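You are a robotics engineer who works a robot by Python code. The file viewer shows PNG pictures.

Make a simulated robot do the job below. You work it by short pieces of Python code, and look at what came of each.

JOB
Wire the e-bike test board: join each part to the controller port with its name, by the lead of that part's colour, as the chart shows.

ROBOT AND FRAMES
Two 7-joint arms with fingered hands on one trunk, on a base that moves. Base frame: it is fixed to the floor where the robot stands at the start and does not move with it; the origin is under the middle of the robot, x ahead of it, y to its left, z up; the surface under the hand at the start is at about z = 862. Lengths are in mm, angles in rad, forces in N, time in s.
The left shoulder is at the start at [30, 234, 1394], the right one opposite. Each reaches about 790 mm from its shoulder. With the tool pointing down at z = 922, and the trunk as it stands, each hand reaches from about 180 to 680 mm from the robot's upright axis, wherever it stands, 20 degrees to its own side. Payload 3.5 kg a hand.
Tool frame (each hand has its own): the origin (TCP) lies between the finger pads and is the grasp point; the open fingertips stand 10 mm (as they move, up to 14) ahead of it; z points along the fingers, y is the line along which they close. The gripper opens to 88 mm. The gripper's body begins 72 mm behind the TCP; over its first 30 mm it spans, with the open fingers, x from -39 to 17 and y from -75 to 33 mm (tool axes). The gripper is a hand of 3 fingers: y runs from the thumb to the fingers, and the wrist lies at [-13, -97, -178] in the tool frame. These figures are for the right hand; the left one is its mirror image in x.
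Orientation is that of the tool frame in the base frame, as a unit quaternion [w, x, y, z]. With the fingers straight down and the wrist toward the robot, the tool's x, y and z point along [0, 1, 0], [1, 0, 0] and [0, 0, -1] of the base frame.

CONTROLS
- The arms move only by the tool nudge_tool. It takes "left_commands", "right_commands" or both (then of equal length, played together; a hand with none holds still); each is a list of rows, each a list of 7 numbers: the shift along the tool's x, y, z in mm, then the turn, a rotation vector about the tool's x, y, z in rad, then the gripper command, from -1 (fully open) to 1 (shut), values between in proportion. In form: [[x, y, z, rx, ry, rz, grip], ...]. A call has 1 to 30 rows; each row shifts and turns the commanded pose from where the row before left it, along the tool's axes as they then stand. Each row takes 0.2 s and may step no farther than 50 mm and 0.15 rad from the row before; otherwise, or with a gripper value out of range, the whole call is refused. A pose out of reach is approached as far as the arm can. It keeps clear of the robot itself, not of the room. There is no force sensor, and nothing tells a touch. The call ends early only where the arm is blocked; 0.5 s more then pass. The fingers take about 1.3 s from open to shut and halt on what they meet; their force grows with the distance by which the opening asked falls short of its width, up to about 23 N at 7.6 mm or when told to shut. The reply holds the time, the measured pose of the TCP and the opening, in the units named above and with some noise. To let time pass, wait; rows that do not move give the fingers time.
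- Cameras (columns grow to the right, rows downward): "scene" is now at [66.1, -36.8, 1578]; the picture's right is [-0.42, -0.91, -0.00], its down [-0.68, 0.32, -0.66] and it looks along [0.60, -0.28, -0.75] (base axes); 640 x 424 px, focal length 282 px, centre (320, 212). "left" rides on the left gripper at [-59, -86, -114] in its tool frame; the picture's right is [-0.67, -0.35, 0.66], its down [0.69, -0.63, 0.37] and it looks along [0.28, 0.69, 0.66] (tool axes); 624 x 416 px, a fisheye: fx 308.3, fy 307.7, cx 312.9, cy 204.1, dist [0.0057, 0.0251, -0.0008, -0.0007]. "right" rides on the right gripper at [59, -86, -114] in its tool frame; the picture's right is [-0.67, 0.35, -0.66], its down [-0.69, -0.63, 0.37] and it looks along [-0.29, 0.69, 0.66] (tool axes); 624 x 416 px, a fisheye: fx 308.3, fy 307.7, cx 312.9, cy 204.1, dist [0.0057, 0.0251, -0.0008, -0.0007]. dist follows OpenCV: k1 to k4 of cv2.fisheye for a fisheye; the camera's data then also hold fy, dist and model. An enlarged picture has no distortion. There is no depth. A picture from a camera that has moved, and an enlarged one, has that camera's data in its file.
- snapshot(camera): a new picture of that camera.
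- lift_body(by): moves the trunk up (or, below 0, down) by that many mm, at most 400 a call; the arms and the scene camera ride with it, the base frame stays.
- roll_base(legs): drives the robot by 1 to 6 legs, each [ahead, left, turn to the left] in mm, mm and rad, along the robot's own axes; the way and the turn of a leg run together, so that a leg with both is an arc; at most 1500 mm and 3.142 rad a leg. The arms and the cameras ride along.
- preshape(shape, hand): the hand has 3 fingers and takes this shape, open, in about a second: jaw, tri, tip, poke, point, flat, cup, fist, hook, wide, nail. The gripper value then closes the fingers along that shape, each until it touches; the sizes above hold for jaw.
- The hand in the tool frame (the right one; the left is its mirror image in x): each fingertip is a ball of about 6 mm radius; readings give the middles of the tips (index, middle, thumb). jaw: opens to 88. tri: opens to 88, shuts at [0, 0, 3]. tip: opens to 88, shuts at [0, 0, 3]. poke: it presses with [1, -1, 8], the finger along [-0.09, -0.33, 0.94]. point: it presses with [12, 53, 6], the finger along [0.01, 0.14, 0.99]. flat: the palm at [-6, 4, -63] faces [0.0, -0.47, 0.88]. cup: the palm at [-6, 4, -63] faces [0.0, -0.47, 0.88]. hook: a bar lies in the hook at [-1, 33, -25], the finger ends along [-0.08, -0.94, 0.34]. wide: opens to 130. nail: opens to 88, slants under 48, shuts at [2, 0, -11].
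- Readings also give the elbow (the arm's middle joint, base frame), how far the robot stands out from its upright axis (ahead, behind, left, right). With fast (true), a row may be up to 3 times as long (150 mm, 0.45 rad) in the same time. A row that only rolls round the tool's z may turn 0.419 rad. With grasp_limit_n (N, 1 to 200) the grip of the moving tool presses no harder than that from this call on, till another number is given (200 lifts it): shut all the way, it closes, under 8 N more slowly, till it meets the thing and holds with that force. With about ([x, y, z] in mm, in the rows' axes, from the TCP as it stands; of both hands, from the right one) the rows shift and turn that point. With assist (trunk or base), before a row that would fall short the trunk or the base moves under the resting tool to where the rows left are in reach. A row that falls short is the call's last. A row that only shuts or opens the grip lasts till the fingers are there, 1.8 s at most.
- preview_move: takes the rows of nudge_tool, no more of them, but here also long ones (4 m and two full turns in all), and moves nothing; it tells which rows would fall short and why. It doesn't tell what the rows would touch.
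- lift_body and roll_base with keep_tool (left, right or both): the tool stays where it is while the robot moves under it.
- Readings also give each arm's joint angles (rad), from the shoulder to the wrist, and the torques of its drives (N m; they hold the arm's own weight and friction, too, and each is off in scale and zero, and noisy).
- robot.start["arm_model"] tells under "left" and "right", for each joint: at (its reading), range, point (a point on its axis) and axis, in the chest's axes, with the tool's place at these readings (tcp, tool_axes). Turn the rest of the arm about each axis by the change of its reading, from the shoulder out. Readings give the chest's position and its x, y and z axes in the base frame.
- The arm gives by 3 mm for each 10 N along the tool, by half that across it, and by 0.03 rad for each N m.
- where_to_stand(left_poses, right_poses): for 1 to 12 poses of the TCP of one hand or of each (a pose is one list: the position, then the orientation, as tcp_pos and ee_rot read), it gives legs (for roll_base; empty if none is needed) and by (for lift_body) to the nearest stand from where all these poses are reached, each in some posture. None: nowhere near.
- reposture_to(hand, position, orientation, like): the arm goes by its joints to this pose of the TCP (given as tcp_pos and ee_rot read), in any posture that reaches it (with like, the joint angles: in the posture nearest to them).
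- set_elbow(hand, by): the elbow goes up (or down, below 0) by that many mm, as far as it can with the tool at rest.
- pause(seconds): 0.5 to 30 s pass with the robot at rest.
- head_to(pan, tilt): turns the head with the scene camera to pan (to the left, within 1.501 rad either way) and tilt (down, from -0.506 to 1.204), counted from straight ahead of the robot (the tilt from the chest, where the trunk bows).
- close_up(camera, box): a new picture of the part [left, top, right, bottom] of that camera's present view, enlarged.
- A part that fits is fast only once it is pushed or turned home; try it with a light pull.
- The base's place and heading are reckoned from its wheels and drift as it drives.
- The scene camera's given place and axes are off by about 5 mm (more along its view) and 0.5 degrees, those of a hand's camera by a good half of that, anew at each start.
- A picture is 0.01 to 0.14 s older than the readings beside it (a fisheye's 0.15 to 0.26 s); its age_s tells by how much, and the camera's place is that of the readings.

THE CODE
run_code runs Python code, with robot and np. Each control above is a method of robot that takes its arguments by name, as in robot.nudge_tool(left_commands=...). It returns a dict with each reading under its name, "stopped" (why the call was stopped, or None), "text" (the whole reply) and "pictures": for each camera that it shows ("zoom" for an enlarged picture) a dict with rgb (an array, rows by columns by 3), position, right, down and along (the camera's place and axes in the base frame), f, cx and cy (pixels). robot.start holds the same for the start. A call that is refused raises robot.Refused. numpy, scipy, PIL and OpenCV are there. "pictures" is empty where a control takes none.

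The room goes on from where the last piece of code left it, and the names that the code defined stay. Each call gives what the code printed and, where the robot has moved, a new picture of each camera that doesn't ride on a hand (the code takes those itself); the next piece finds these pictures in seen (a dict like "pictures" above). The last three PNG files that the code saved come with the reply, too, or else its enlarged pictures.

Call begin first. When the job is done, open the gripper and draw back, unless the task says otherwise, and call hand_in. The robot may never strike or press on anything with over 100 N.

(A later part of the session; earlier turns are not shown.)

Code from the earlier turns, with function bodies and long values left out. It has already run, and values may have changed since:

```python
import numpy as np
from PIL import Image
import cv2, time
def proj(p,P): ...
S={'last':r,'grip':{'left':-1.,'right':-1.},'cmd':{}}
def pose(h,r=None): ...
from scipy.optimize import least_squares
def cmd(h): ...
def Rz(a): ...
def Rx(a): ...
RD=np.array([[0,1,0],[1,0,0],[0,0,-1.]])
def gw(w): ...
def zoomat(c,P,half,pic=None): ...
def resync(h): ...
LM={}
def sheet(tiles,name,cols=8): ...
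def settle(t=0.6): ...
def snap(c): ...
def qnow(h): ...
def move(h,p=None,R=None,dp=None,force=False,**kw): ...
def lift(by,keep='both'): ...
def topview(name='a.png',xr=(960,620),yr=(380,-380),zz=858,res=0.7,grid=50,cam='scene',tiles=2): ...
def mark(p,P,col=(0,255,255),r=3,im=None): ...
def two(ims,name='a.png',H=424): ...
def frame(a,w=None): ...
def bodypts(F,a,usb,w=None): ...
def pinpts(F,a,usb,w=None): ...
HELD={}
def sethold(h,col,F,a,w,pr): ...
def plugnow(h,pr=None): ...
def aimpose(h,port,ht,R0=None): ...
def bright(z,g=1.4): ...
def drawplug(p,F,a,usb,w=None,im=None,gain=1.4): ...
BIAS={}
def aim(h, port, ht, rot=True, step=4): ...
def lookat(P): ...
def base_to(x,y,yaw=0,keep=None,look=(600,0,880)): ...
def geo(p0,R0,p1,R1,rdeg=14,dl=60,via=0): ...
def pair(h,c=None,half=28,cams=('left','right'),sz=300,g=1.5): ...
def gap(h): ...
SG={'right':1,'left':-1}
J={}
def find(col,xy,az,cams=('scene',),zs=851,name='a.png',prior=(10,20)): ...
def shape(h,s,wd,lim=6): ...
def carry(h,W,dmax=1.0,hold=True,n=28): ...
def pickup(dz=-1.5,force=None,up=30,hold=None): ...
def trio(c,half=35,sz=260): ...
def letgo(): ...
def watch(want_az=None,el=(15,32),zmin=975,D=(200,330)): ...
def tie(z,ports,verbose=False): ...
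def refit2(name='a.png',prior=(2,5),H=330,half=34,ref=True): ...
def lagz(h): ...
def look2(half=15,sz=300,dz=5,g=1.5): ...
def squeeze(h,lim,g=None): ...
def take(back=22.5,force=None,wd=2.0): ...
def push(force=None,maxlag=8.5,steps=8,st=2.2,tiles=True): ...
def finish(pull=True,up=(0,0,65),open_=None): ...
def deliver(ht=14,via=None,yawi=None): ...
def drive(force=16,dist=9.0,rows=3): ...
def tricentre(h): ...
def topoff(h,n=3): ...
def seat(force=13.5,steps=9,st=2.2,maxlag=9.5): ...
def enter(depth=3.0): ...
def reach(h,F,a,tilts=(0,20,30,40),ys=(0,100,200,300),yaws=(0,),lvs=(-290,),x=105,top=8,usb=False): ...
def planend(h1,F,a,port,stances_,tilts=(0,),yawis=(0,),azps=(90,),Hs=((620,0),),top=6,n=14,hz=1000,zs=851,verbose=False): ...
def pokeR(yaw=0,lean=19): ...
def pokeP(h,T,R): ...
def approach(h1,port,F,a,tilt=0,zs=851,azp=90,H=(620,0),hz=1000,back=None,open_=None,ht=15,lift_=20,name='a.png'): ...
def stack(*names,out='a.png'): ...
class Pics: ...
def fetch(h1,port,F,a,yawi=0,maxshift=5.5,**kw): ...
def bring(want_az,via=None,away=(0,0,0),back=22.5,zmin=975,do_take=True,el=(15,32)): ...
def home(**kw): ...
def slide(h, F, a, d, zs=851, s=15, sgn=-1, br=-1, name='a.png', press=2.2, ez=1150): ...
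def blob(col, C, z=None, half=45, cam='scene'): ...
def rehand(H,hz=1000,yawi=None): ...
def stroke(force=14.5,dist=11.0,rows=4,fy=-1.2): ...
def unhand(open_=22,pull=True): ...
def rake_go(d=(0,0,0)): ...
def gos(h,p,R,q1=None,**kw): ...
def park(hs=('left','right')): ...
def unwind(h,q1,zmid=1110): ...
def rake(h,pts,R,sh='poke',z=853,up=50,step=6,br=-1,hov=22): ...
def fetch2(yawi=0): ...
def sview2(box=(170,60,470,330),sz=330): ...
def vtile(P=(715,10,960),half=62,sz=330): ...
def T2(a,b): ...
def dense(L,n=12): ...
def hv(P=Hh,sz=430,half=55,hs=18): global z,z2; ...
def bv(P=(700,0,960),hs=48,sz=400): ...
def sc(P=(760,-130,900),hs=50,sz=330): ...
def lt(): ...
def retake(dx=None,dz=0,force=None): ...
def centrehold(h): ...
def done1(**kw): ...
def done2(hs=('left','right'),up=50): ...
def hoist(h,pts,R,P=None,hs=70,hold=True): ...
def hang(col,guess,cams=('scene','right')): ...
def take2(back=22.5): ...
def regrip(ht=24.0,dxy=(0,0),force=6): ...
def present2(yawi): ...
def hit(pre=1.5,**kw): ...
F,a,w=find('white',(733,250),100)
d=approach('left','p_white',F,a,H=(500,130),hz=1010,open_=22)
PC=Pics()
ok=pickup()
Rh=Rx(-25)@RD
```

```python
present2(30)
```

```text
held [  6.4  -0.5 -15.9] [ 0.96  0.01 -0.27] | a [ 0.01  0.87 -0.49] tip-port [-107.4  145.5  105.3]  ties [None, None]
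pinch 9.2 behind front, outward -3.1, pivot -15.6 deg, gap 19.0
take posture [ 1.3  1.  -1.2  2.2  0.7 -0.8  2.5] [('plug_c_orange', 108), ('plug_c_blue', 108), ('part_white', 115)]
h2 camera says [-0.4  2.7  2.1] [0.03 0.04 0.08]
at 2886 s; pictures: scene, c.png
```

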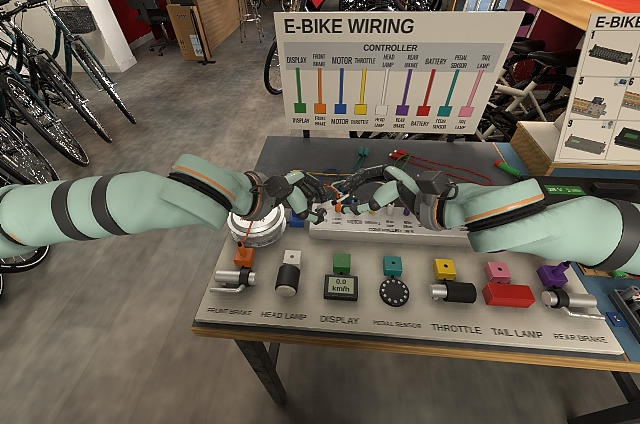

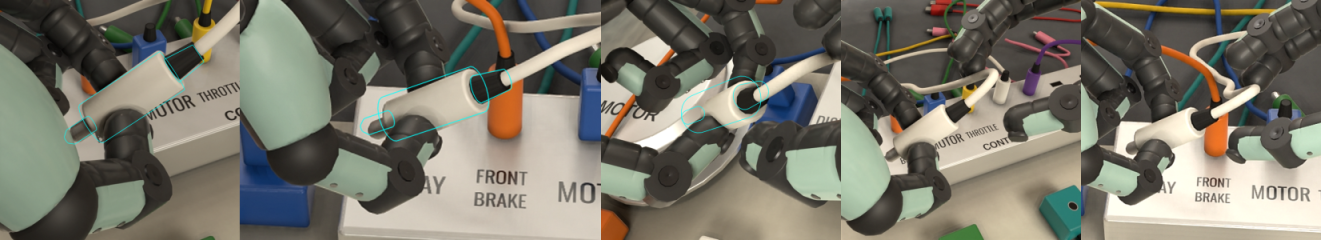

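```python
take2(); Image.fromarray(trio(J['seen'][0]-25*J['seen'][1],sz=400,half=45)).save('a.png')
```

```text
[[5.2, -0.9, 2.0], [-7.6, 10.9, 3.4], [0.3, -8.6, 3.3]] gap 13.6 w 0.0
centre [-5.2  0.5  2.9]
was [-5.2  0.5  2.9] now [[7.0, 8.3, 3.8], [-8.4, -0.9, 1.6], [-0.1, -10.9, 3.3]] gap 14.6 [ 1.9 -0.7  2.9]
at 2896 s; pictures: scene, b.png, a.png
```

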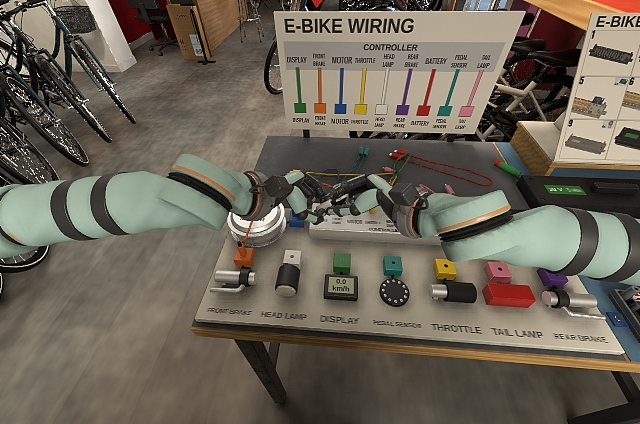

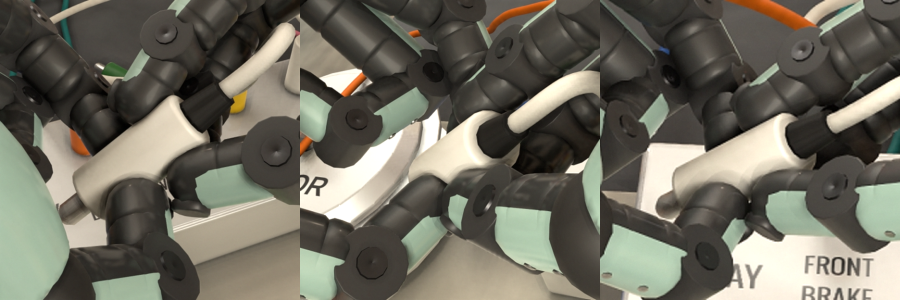

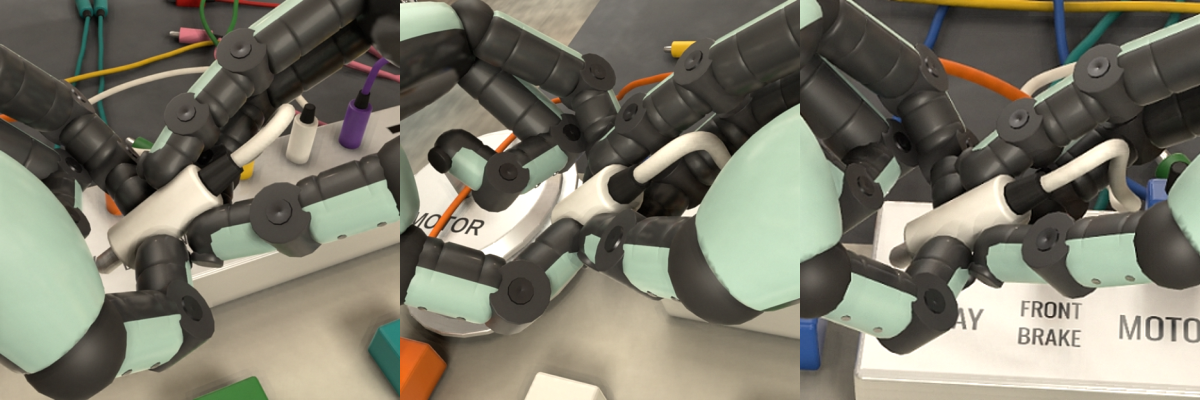

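```python
retake(dx=2.0); centrehold('right')
```

```text
was [ 1.9 -0.7  2.9] now [[7.9, 7.2, 4.1], [-6.6, 7.3, 4.2], [0.0, -10.2, 2.5]] gap 17.4 [0.6 0.  3.6]
at 2901 s; pictures: scene, b.png
```

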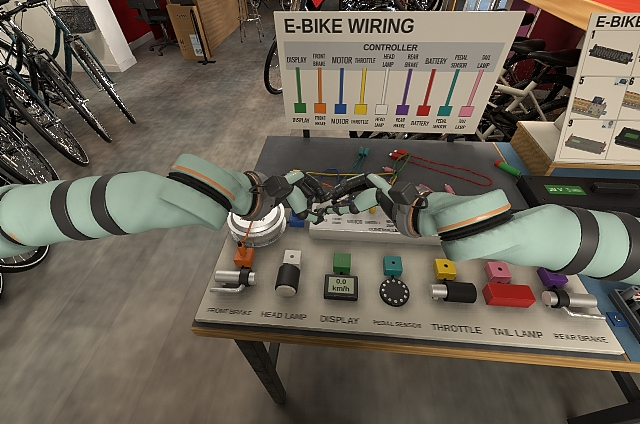

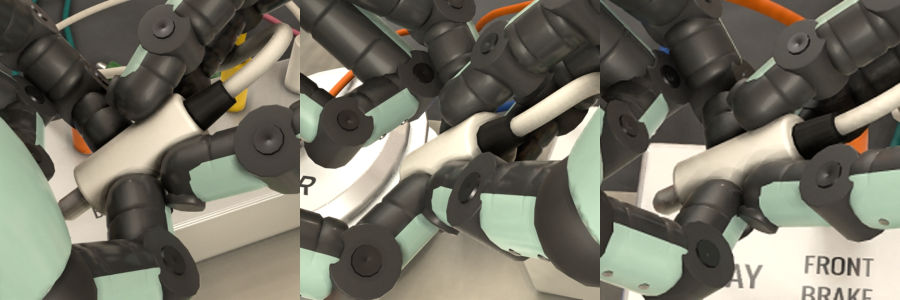

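```python
PC=Pics(); letgo(); assert gap('right')>15
move('left',dp=(20,150,40),step=25,quiet=True); deliver(); watch(want_az=100); lookat(LM['p_white']); refit2(prior=(3,8),H=400); PC.add(); PC.done(H=400); print(S['last']['right_fingertips'])
```

```text
held [16.7 -8.5 22.8] [ 0.51 -0.27  0.81] | a [-0.27  0.96  0.05] tip-port [-119.7  152.8  124.4]  ties [None, None]
clear at seat [('part_white', 11), ('motor', 35), ('part_orange', 47)]
observer left [578. 287. 983.] view from [-0.12  0.88  0.45] dist 230 32
held [ 4.8 -2.5 28.8] [ 0.13 -0.12  0.98] | lean [ 19.4 -15.5] tip-port [15.9 -9.7 18.3]  ties [[0.7, -0.3, 1.2], [1.4, -0.3, 0.8]]
[[8.6, 9.3, 3.7], [-8.3, 4.2, 2.9], [0.0, -10.2, 2.5]]
at 2925 s; pictures: scene, c.png
```

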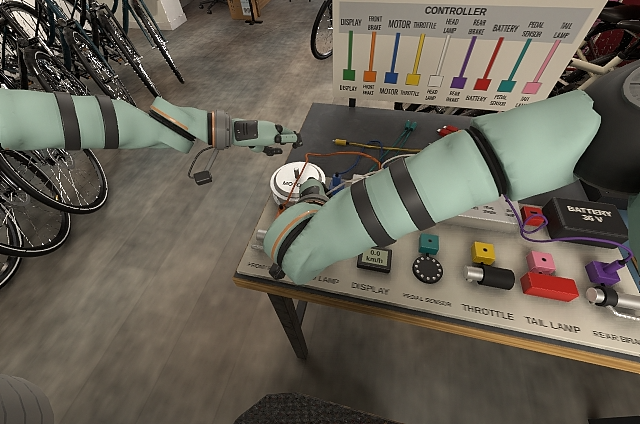

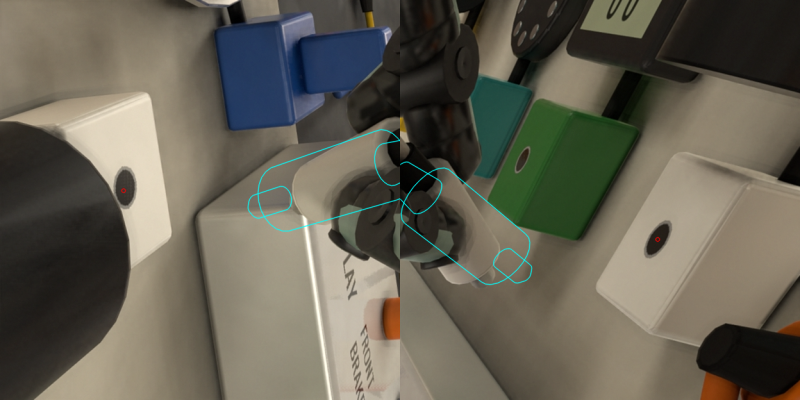

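```python
c=tricentre('right'); HELD['right']=dict(col='white',F=np.array([c[0],c[1],26.5]),a=np.array([0,0,1.]),w=np.array([0,1.,0])); J['ref']=None
move('right',dp=[0,0,25],step=10,quiet=True,force=True)
P,R=aimpose('right',LM['p_white'],30,Rz(30)@RD); carry('right',geo(*cmd('right'),P,R,rdeg=10)); move('right',dp=[0,0,-18],step=6,quiet=True); settle(0.6)
def eye(half=24,dz=16,H=560):
    global VW
    h=J['h2']; P=LM[J['port']]; near=[k for k in LM if np.linalg.norm(LM[k]-P)<40]; VW=[]; pr=pose(h)
    for c in S['cams']:
        pic=snap(c); d=np.linalg.norm(P-pic['position']); z=tie(zoomat(c,P+[0,0,dz],half*pic['f']/d,pic),near)
        if z['tie'] is None: z['position']=z['position']+BIAS.get(c,np.zeros(3))
        else: BIAS[c]=z['tie']
        VW.append(z)
    S['pr']=(pr[0]+BIAS.get(h,np.zeros(3)),pr[1]); F,a,w=plugnow(h,S['pr']); S['fit']=(F,a,w); S['eyeH']=H
    print('tip-port',(F+9*a-P).round(1),'lean',np.degrees(a[:2]).round(1),[None if z['tie'] is None else z['tie'].round(1) for z in VW])
    two([mark(z,[P],(255,0,0),im=drawplug(z,F,a,J['usb'],w,gain=1.3)) for z in VW],'a.png',H=H)
eye()
```

```text
tip-port [ 0.1 -1.9 12.8] lean [ 0.1 -0.1] [array([ 0.2, -1.2,  0.2]), array([ 1.3, -0.3,  0.8])]
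at 2931 s; pictures: scene, a.png
```

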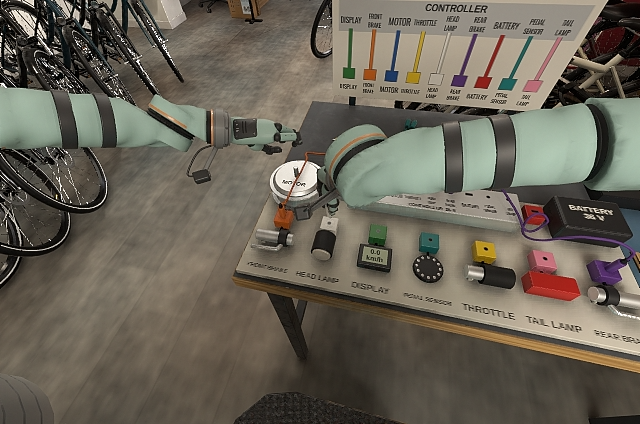

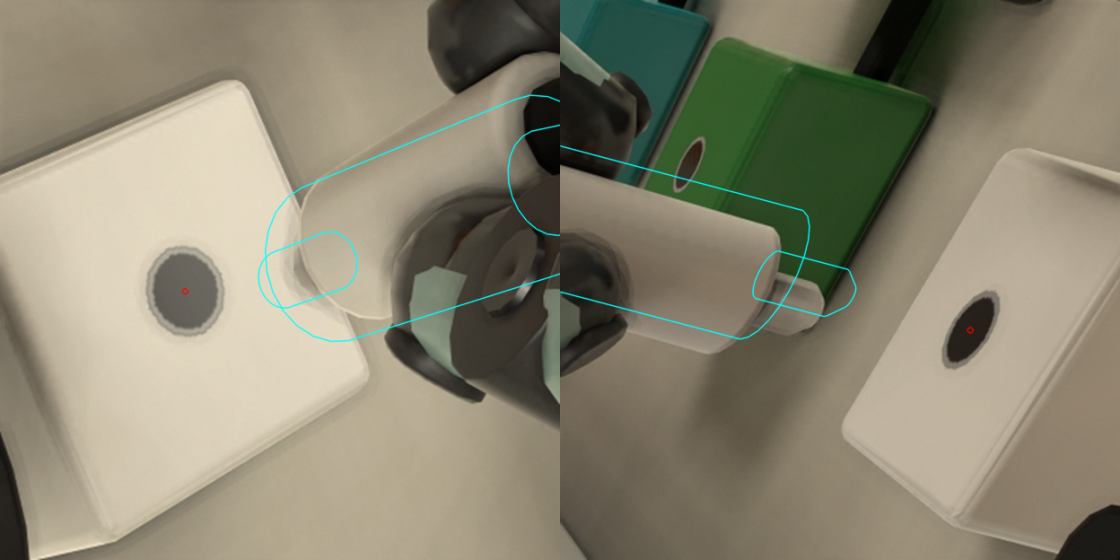

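```python
def eyefit(body,pin,prior=(4,10)):
    h=J['h2']; H=S['eyeH']; usb=J['usb']; F0,a0,w0=S['fit']; Fr=frame(a0,w0); u=np.cross(a0,w0)
    def par(x):
        a=a0+x[3]*w0+x[4]*u; a/=np.linalg.norm(a); w=w0+(x[5]*u if usb else 0); w=w-(w@a)*a; return F0+x[:3],a,w/np.linalg.norm(w)
    def res(x):
        F,a,w=par(x); o=[]
        for L,fn in ((body,bodypts),(pin,pinpts)):
            for px,py in L:
                i=int(px>=H); z=VW[i]; s=z['rgb'].shape[0]/H; hl=cv2.convexHull(np.float32(proj(z,fn(F,a,usb,w))))
                o.append(cv2.pointPolygonTest(hl,(float((px-i*H)*s),float(py*s)),True)/s/3.)
        return np.r_[o,x[:3]/prior[0],x[3:6]/np.radians(prior[1])]
    r=least_squares(res,np.zeros(6),diff_step=None,x_scale=[1,1,1,.03,.03,.03],jac=lambda x:np.stack([(res(x+d)-res(x-d))/(2*d.sum()) for d in np.diag([.1,.1,.1,.005,.005,.005])],1))
    F,a,w=par(r.x); sethold(h,J['col'],F,a,w,S['pr']); S['fit']=(F,a,w); P=LM[J['port']]
    print('res',(r.fun[:-6]*3).round(0),'held',HELD[h]['F'].round(1),HELD[h]['a'],'tip-port',(F+9*a-P).round(1),'lean',np.degrees(a[:2]).round(1))
    two([mark(z,[P],(255,0,0),im=drawplug(z,F,a,usb,w,gain=1.3)) for z in VW],'a.png',H=H)
eyefit([(330,172),(400,132),(470,90),(302,215),(305,260),(340,308),(375,318),(640,188),(700,206),(765,226),(640,333),(700,351),(779,245)],[(800,279),(823,305),(790,333)])
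```

```text
res [ 1.  1. -1.  2.  2.  1.  1. -1. -0.  1.  2.  0.  0. -2. -3. -2.] held [ 1.3  2.6 23.9] [-0.07 -0.01  1.  ] tip-port [ 2.4 -2.1 15.4] lean [ 1.4 -4.1]
at 2931 s; pictures: a.png
```

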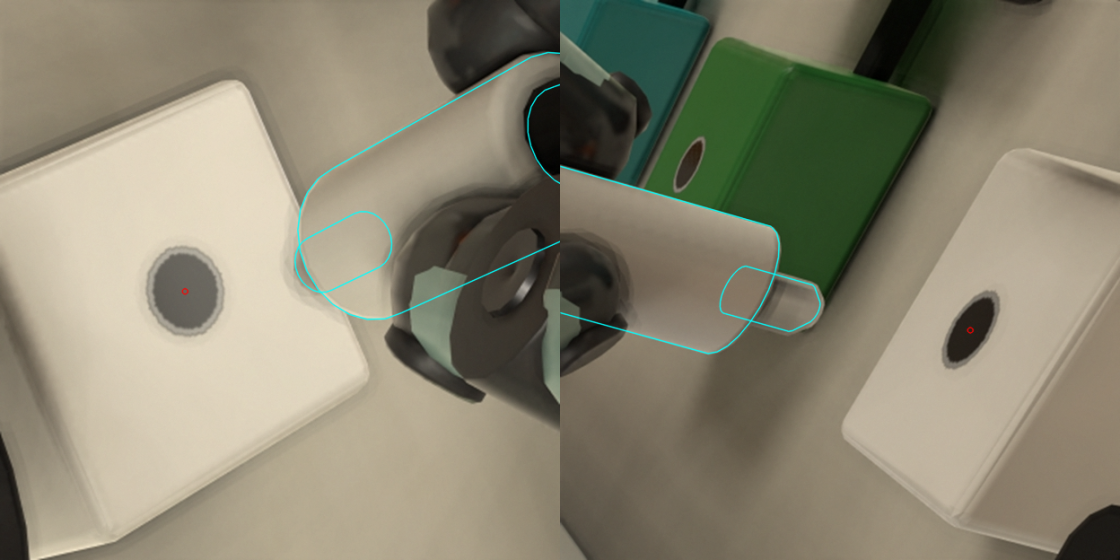

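```python
aim('right','p_white',7); settle(0.5); eye(); aim('right','p_white',2.5); settle(0.5); eye(half=18,dz=10)
```

```text
right at [488.93 188.38 924.9 ] w 2.1 q [ 1.79  0.54 -1.53  1.81  1.3  -1.2   1.72] elbow [ 396. -161. 1174.]
tip-port [0.7 1.7 6.5] lean [-0.2 -0. ] [array([-0.2, -0.5, -0.1]), array([ 1.3, -0.3,  0.8])]
right at [486.93 186.27 920.2 ] w 2.1 q [ 1.78  0.55 -1.53  1.82  1.29 -1.2   1.73] elbow [ 397. -167. 1171.]
tip-port [-1.3 -0.5  1.8] lean [-0.2 -0. ] [None, array([ 1.3, -0.2,  0.8])]
at 2934 s; pictures: scene, a.png
```

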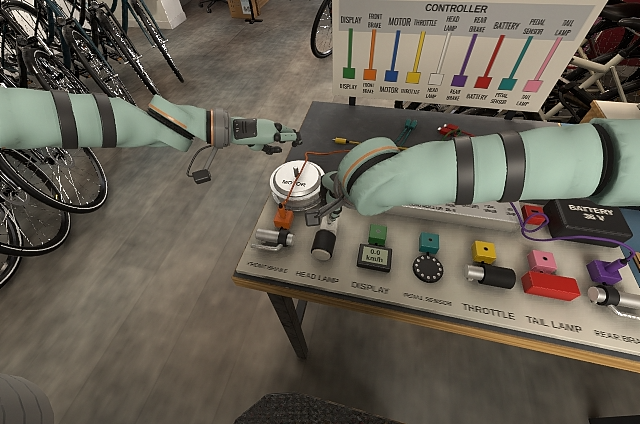

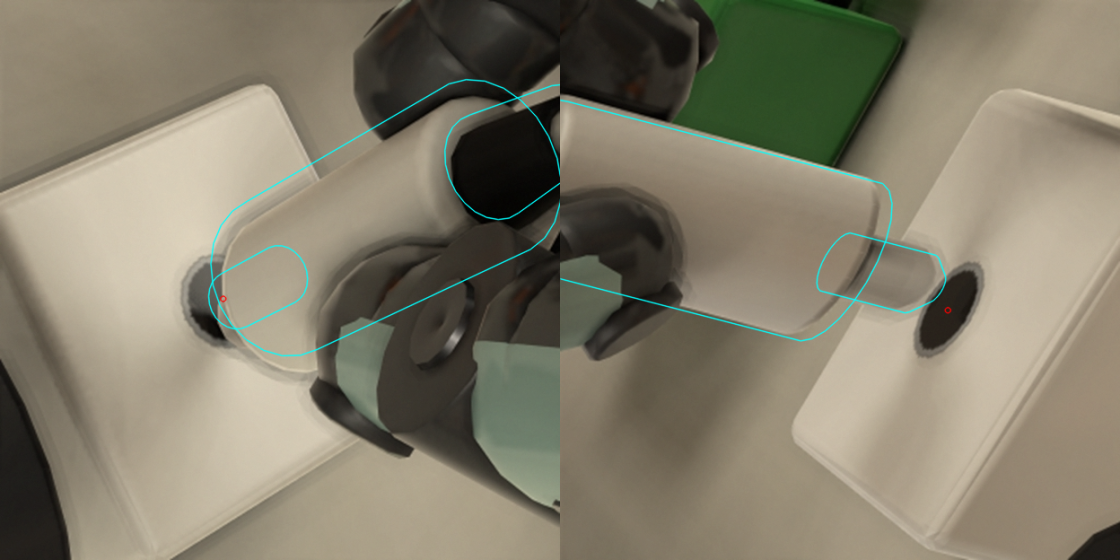

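```python
eyefit([(245,222),(320,182),(420,122),(222,275),(228,325),(262,360),(300,371),(600,106),(750,146),(870,180),(700,312),(790,333),(880,205),(845,290)],[(905,240),(935,275),(890,309)])
```

```text
res [-2.  2. -1.  1. -3. -1.  0. -0.  0.  3. -1.  1.  1.  1. -4. -0. -3.] held [ 0.2  1.8 23.5] [-0.07 -0.01  1.  ] tip-port [-1.4 -1.9  2.2] lean [-0.1 -0. ]
at 2934 s; pictures: a.png
```

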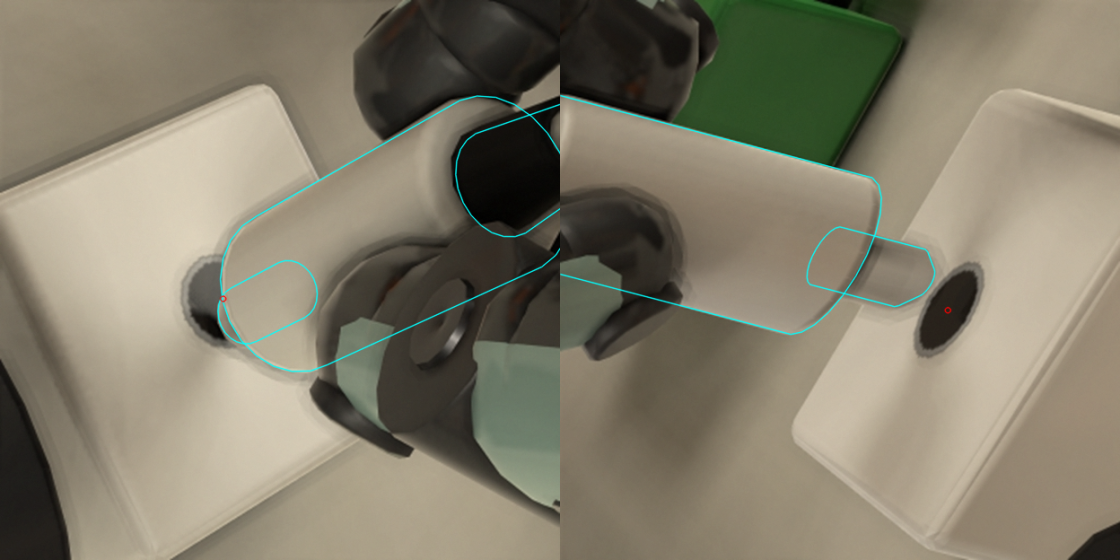

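```python
move('right',dp=[1.3,1.7,0],step=3,quiet=True); settle(0.6); t0=look2(sz=300)
F,a,w=S['fit']; S['fit']=(F+[1.3,1.7,0],a,w); enter(3.0); t1=look2(sz=300); Image.fromarray(np.hstack([t0,t1])).save('a.png')
```

```text
entered: lag [ 1.62 -0.05  1.27]
at 2937 s; pictures: scene, a.png
```

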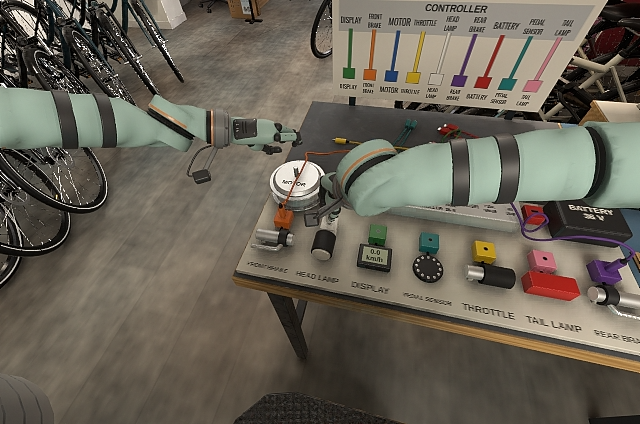

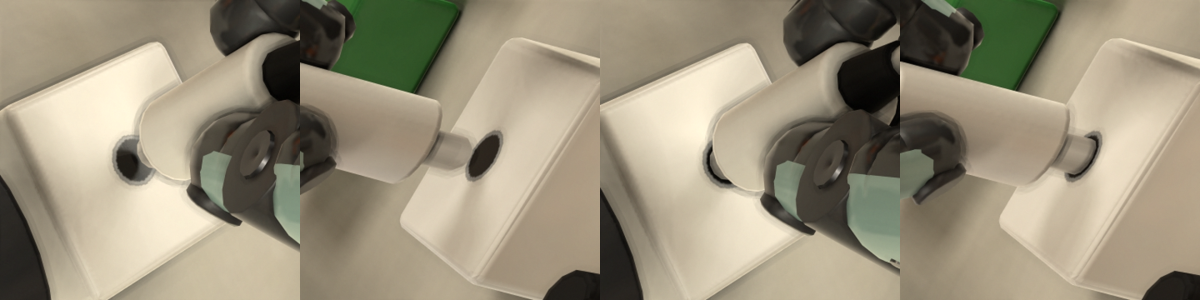

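```python
print(S['last']['right_fingertips']); hit()
```

```text
[[8.6, 9.3, 3.7], [-8.6, 2.7, 2.2], [-0.4, -9.1, 4.0]]
height 22.3 lag 5.1 top [0.5 0.6] [[9.6, 9.7, 3.5], [-7.4, -0.4, 0.3], [-1.5, -6.6, 1.5]]
at 2939 s; pictures: scene, a.png
```

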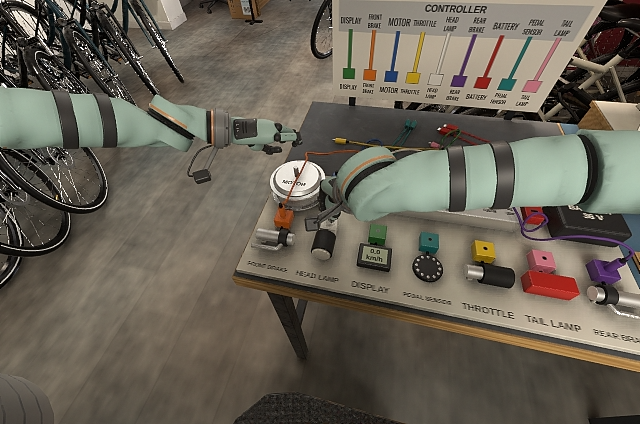

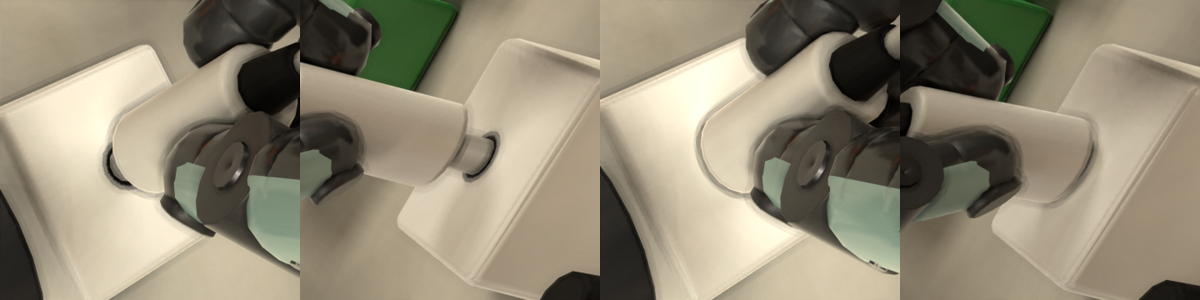

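```python
def again(ht=24.0,dxy=(0,0)):
    h=J['h2']; o=S['cams'][1]; P=LM[J['port']]; squeeze(h,6); move(h,dp=[0,0,max(0,lagz(h)-1)],step=3,quiet=True); squeeze(h,6,gw(20)); settle(0.6)
    T=[pair(h,c=P+[0,0,6],half=15,cams=(o,),sz=280,g=1.4)]; regrip(ht,dxy); T.append(pair(h,c=P+[0,0,6],half=15,cams=(o,),sz=280,g=1.4))
    if gap(h)>15.5:
        squeeze(h,12,1.0); L=[]
        for i in range(5):
            move(h,dp=[0,0,-2.2],step=4,quiet=True); settle(0.5); L.append('%.1f/%.1f'%(pose(h)[0][2]-P[2],lagz(h)))
            if lagz(h)>6: break
        print(L,S['last'][h+'_fingertips']); T.append(look2(sz=280))
    else: print('poor regrip')
    Image.fromarray(np.hstack(T)).save('a.png')
again()
```

```text
regrip [[7.2, 7.2, 2.5], [-6.7, 4.8, 2.2], [-0.1, -13.1, 1.6]] [ 1.6 -2.3  2.1] gap 19.1
['23.2/1.4', '23.5/3.9', '21.3/3.9', '19.8/4.6', '19.3/6.3'] [[6.1, 6.5, 3.9], [-6.5, 4.7, 2.6], [-1.9, -12.1, 2.0]]
at 2952 s; pictures: scene, a.png
```

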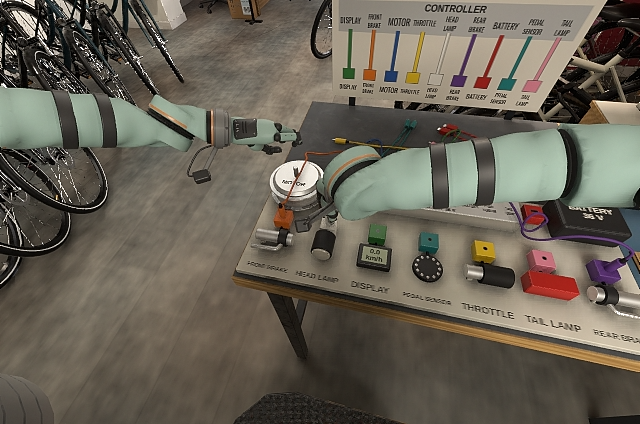

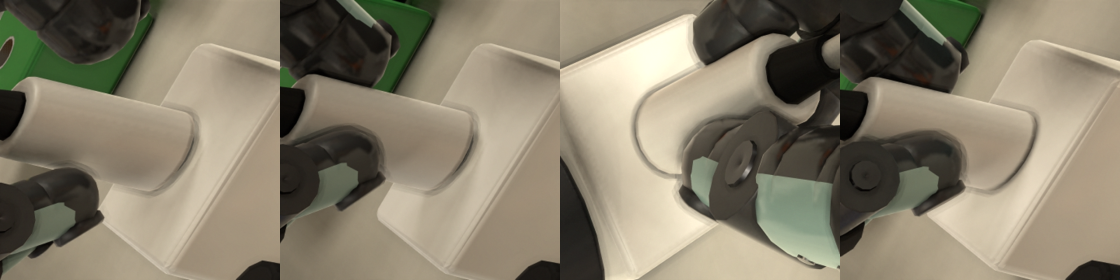

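```python
done1()
```

```text
pull lag -0.3
front over the socket -0.1, off [0.8 2.1] lean [0.1 1.2]
d -0.14644076159675024
at 2960 s; pictures: scene, a.png
```

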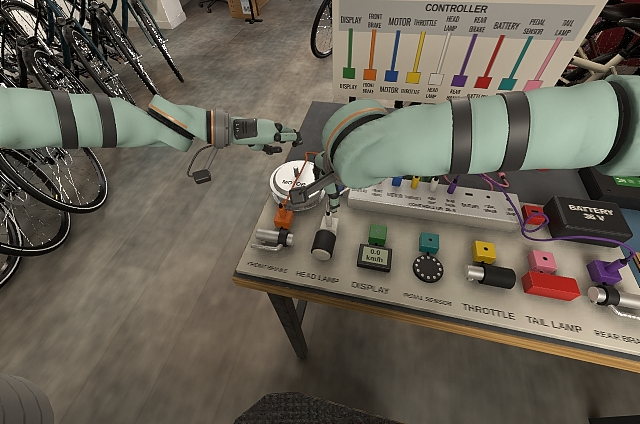

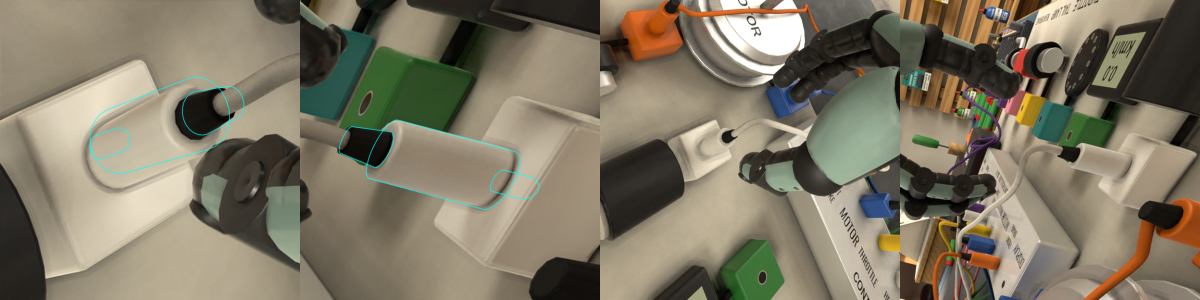

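```python
done2(); base_to(80,90,0,look=(620,60,880)); lookat((700,60,870)); topview('a.png',xr=(940,460),yr=(340,-260),res=0.52,tiles=2)
```

```text
9 ['c_blue', 'c_orange', 'c_purple', 'c_white', 'c_yellow', 'p_blue', 'p_orange', 'p_purple', 'p_white']
reloc shift [-0.13  0.22] deg 0.01 res [0.25 0.25 0.12 0.11 0.13]
stance [  76.3   87.3   -0.  -246. ]
at 2978 s; pictures: scene, a.png
```

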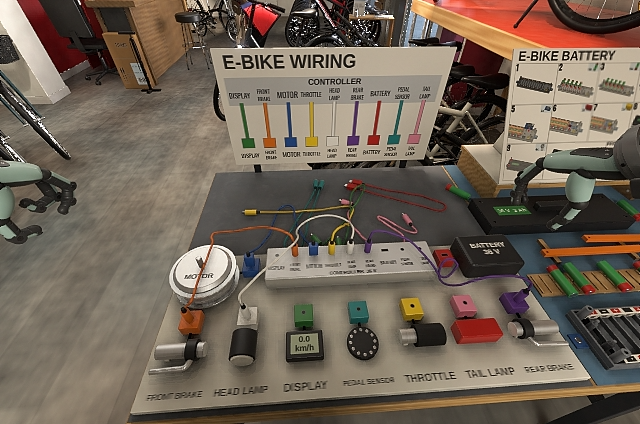

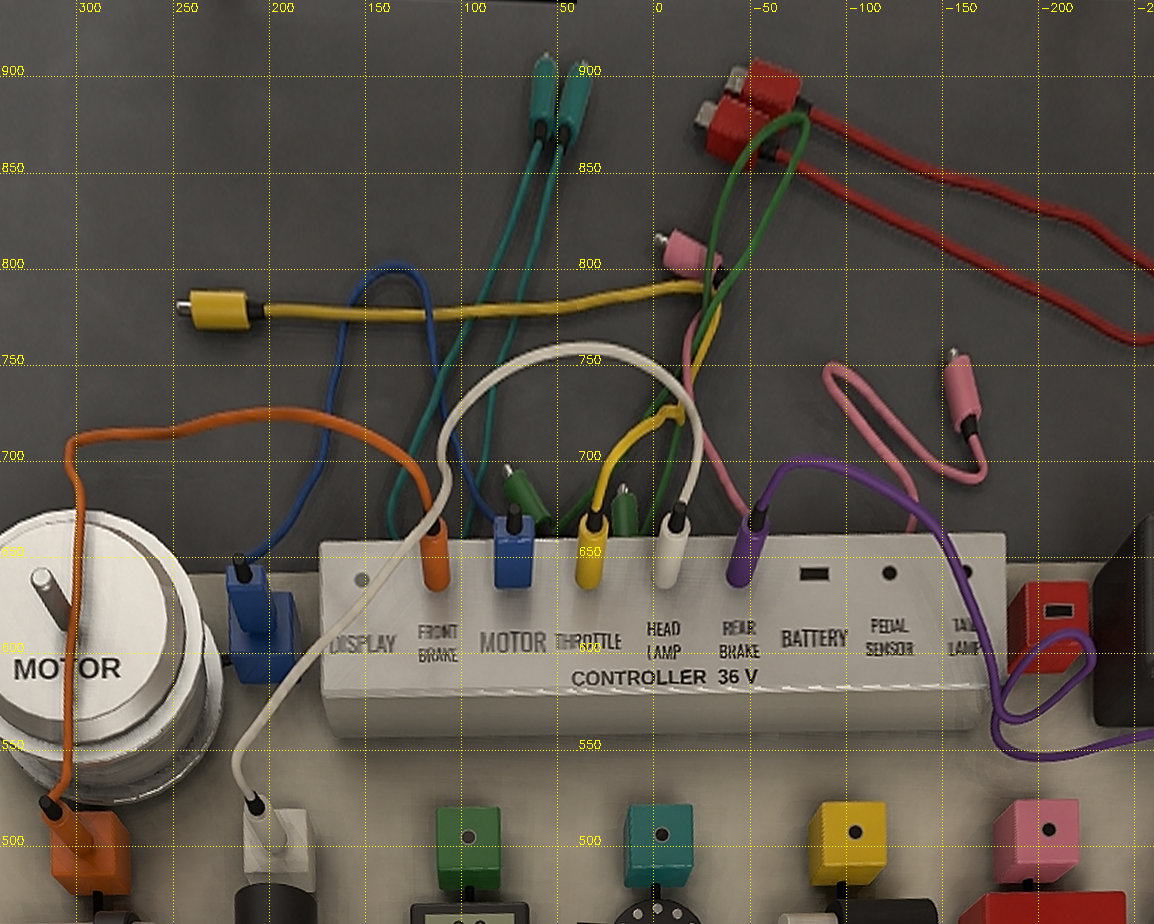

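```python
def peek(h,P,half=110,off=(-40,-30,150),R=None):
    R=R if R is not None else Rz(25*SG[h])@RD; P=np.array(P,float)
    if S['last'][h+'_shape']!='jaw': shape(h,'jaw',20)
    assert gos(h,P+off,R); settle(0.8); return zoomat(h,P,half)
z=peek('right',(770,-20,858),half=75,off=(0,-90,160)); lookat((770,-20,860)); z2=zoomat('scene',(760,-20,860),24)
two([bright(z,1.5),bright(z2,1.5)],'a.png',H=640)
```

```text
at 2989 s; pictures: scene, a.png
```

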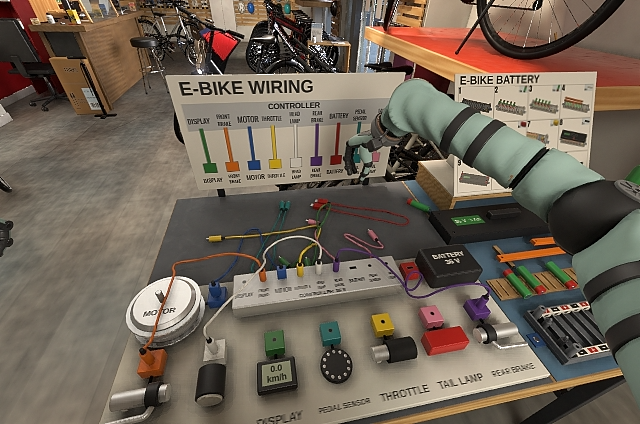

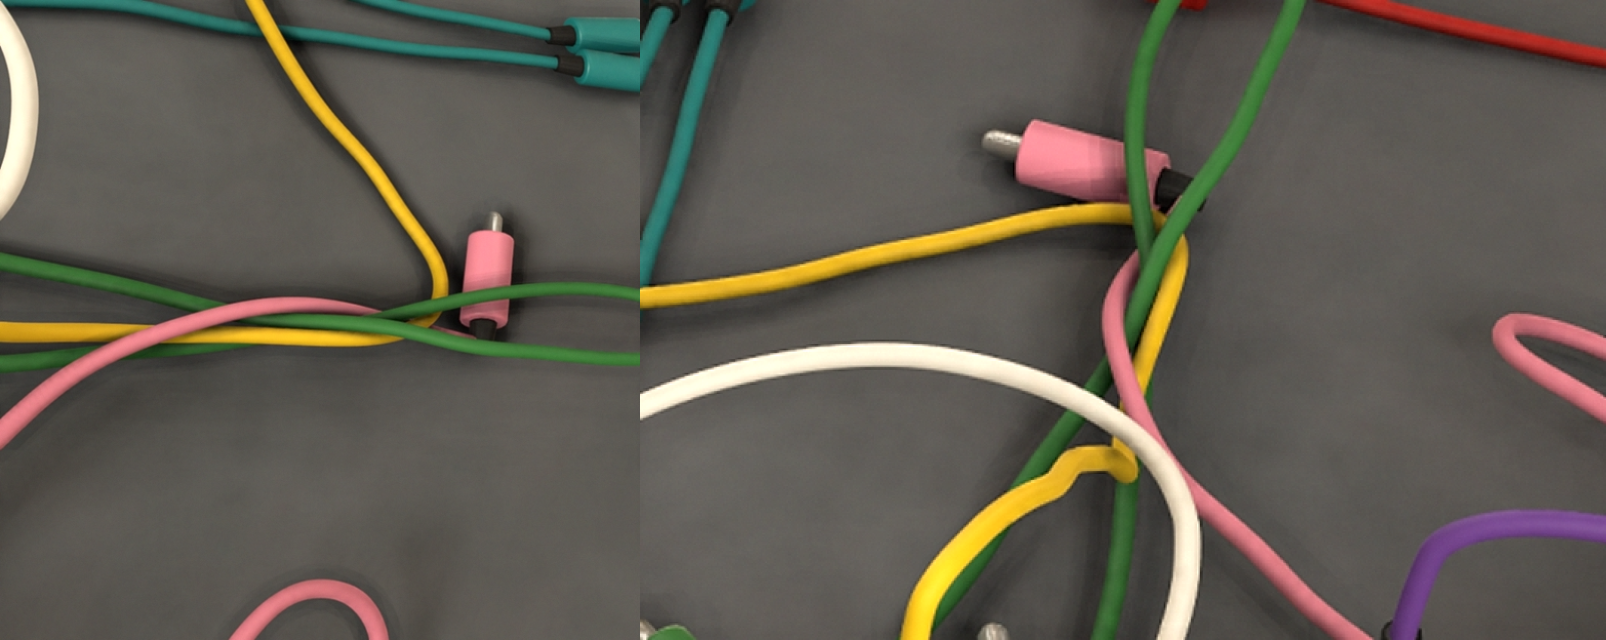

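```python
park(('right',)); lookat((740,-150,860))
F,a,w=find('pink',(740,-158),10)
for h_ in ('right','left'):
    print(h_); planend(h_,F,a,'c_pink',[(85,y_,yw,-250) for y_ in (60,-30,-120,-220) for yw in (0,)]+[(85,-30,15,-250),(85,-220,-15,-250)],tilts=(0,),yawis=(0,-30*SG[h_]),azps=(90,),Hs=((660,-150),),top=4)
```

```text
pink front [ 748.63 -157.24  857.88] az 12.7 el 0.4 w [-0.22  0.98 -0.  ]
right
5 bad 
4.9 (85, -30, 15, -250) tilt 0 azp 90 (660, -150) yawi -30 4.4 0.5 [ 0.8  2.5 -1.7 -1. ] [ 1.3 -0.5  1.7] [ 1.3  1.3 -0.7  1.8] [ 1.2  1.4 -1.2  1.2]
5.5 (85, -30, 15, -250) tilt 0 azp 90 (660, -150) yawi 0 4.4 1.0 [ 0.8  2.5 -1.7 -1. ] [ 1.3 -0.5  1.7] [ 1.3  1.4 -0.5  1.9] [ 1.1  1.6 -1.3  1.8]
left
4 bad 
3.9 (85, -220, -15, -250) tilt 0 azp 90 (660, -150) yawi 30 3.4 0.5 [ 1.2  2.4 -1.  -0.6] [ 1.1 -0.6  2. ] [ 1.4  1.3 -0.7  1.8] [ 1.3  1.4 -1.2  1.2]
4.1 (85, -220, -15, -250) tilt 0 azp 90 (660, -150) yawi 0 3.4 0.7 [ 1.2  2.4 -1.  -0.6] [ 1.1 -0.6  2. ] [ 1.4  1.3 -0.7  1.8] [ 1.2  1.4 -1.6  1.9]
4.5 (85, -220, 0, -250) tilt 0 azp 90 (660, -150) yawi 30 3.8 0.6 [ 0.6  2.3 -1.3 -0.7] [ 1.3 -0.8  1.7] [ 1.7  1.1 -0.8  2.1] [ 1.6  1.3 -1.3  1.5]
4.8 (85, -220, 0, -250) tilt 0 azp 90 (660, -150) yawi 0 3.8 0.9 [ 0.6  2.3 -1.3 -0.7] [ 1.3 -0.8  1.7] [ 1.7  1.2 -1.   2. ] [ 1.6  1.4 -1.8  2.1]
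at 2995 s; pictures: scene, a.png
```

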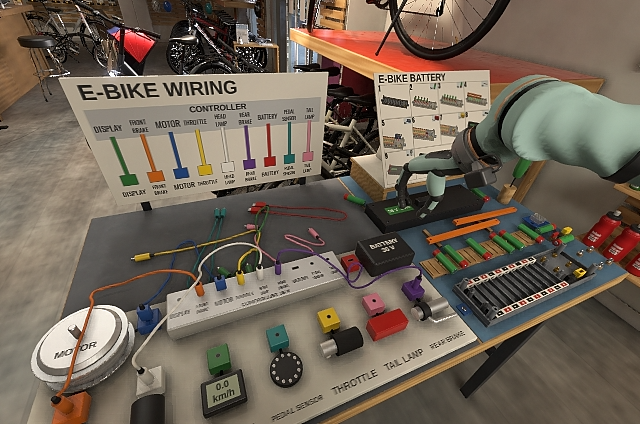

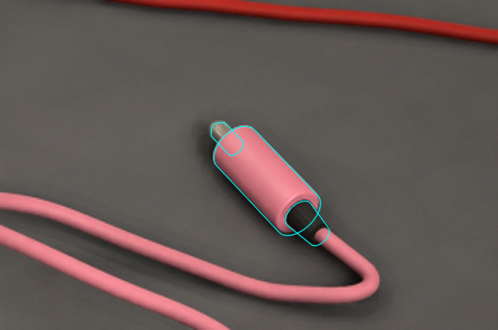

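```python
base_to(85,-220,-15,look=(620,-150,880))
PC=Pics()
d=approach('left','c_pink',F,a,H=(660,-150)); PC.add(); assert d<5
ok=pickup(); PC.add(); PC.done(); print(ok)
```

```text
reloc shift [-2.48  2.68] deg -0.03 res [0.66 0.61 0.35 0.32 0.44]
stance [  89.7 -214.9  -14.9 -250. ]
clear [('ctrl', 47), ('plug_c_purple', 47), ('plug_c_white', 65)] q [ 1.3  1.  -1.3  1.2  2.3 -1.  -0.6]
pink front [ 748.57 -156.63  857.89] az 12.9 el 0.0 w [-0.22  0.97 -0.  ]
shift [-0.1  0.6  0. ] score 170
tips z [856.9 885.5 857.3] gap 19.9 [[-4.2, 8.0, -10.8], [7.4, -0.9, -48.8], [-0.6, -11.9, -12.0]]
True
at 3015 s; pictures: scene, c.png
```

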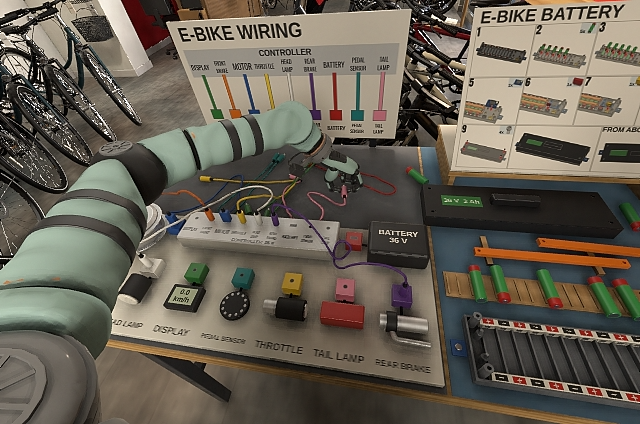

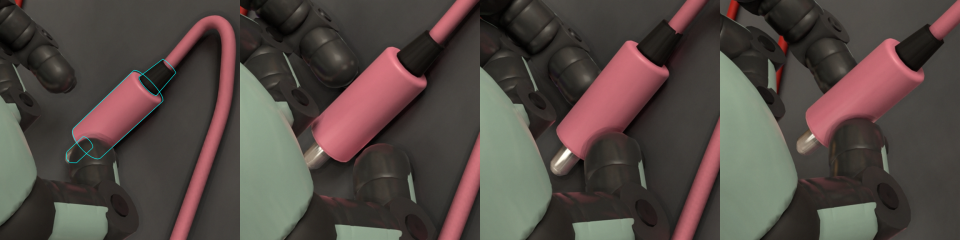

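```python
Rh=Rz(-15)@Rx(0)@RD; p0,R0=cmd('left')
carry('left',geo(p0,R0,p0+[0,10,90],R0,dl=45)); carry('left',geo(*cmd('left'),np.array([755,25,1130.]),Rh,dl=50)); print(gap('left'),qnow('left'))
T=[]; P_=(760,-15,900)
for by in (120,50,40):
    lift(by,keep=None); resync('left'); lookat(P_); T.append(sc(P_,hs=42,sz=330)); print(pose('left')[0],gap('left'))
T.append(T[-1]*0); sheet(T,'a.png',2) if False else Image.fromarray(np.vstack([np.hstack(T[:2]),np.hstack(T[2:])])).save('a.png')
```

```text
20.3 [ 1.71  1.55 -1.15  1.48  2.03 -1.5   0.81]
lift None [-319.0, 136.0] False
[ 755.85   24.32 1249.7 ] 20.3
lift None [-369.0, 86.0] False
[ 755.05   24.77 1299.7 ] 20.3
lift None [-409.0, 46.0] False
[ 756.15   24.96 1341.4 ] 20.3
at 3032 s; pictures: scene, a.png
```

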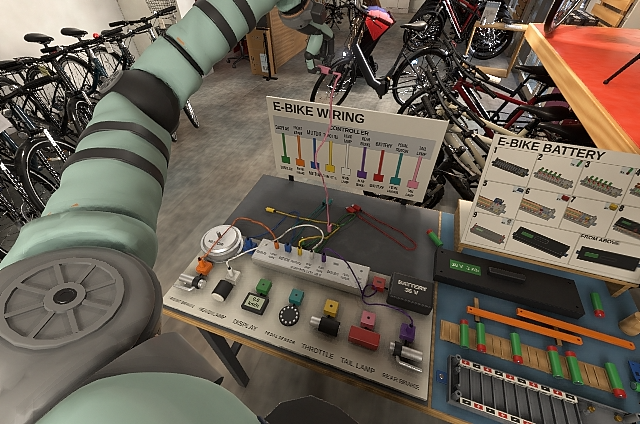

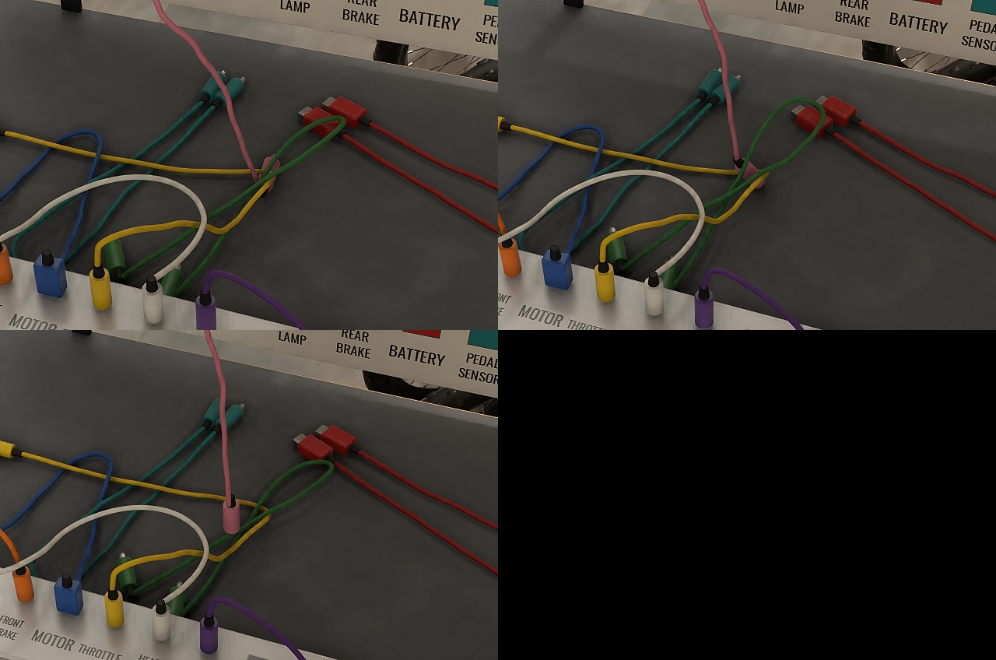

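```python
carry('left',geo(*cmd('left'),np.array([755,15,1375.]),Rh,dl=40)); carry('left',geo(*cmd('left'),np.array([715,-225,1375.]),Rh,dl=35)); lookat((700,-250,930)); settle(2.5)
Ft=hang('pink',pose('left')[0]+[-12,-45,-460],cams=('scene','left')); print(Ft-pose('left')[0])
```

```text
pink front [ 715.88 -247.64  887.97] az 3.1 el -81.2 w [-0.    1.    0.01]
[  -0.21  -22.74 -487.93]
at 3049 s; pictures: scene, b.png
```

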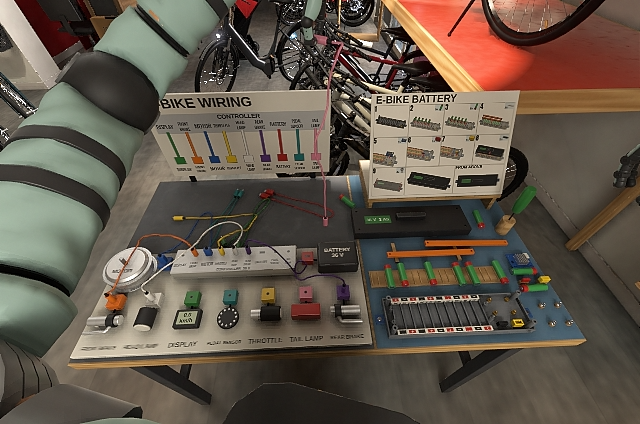

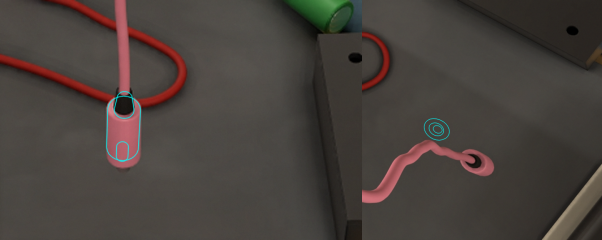

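```python
PC=Pics(); P_=(710,-220,900)
carry('left',geo(*cmd('left'),np.array([714,-255,1365.]),Rh,dl=15)); settle(1.5)
hoist('left',[(714,-257,1340),(714,-230,1320),(712,-150,1270),(705,-80,1220)],Rh,P=P_,hs=50); PC.add()
lift(-205,keep=None); resync('left'); lookat(P_); PC.L.append(sc((700,-170,900),hs=70,sz=400)); print(pose('left')[0],gap('left')); PC.done(H=400)
```

```text
gap 20.1 [ 1.06  1.1  -0.69  1.65  1.56 -1.65  1.18]
lift None [-204.0, 251.0] False
[ 704.36  -80.33 1015.4 ] 18.3
at 3068 s; pictures: scene, c.png
```

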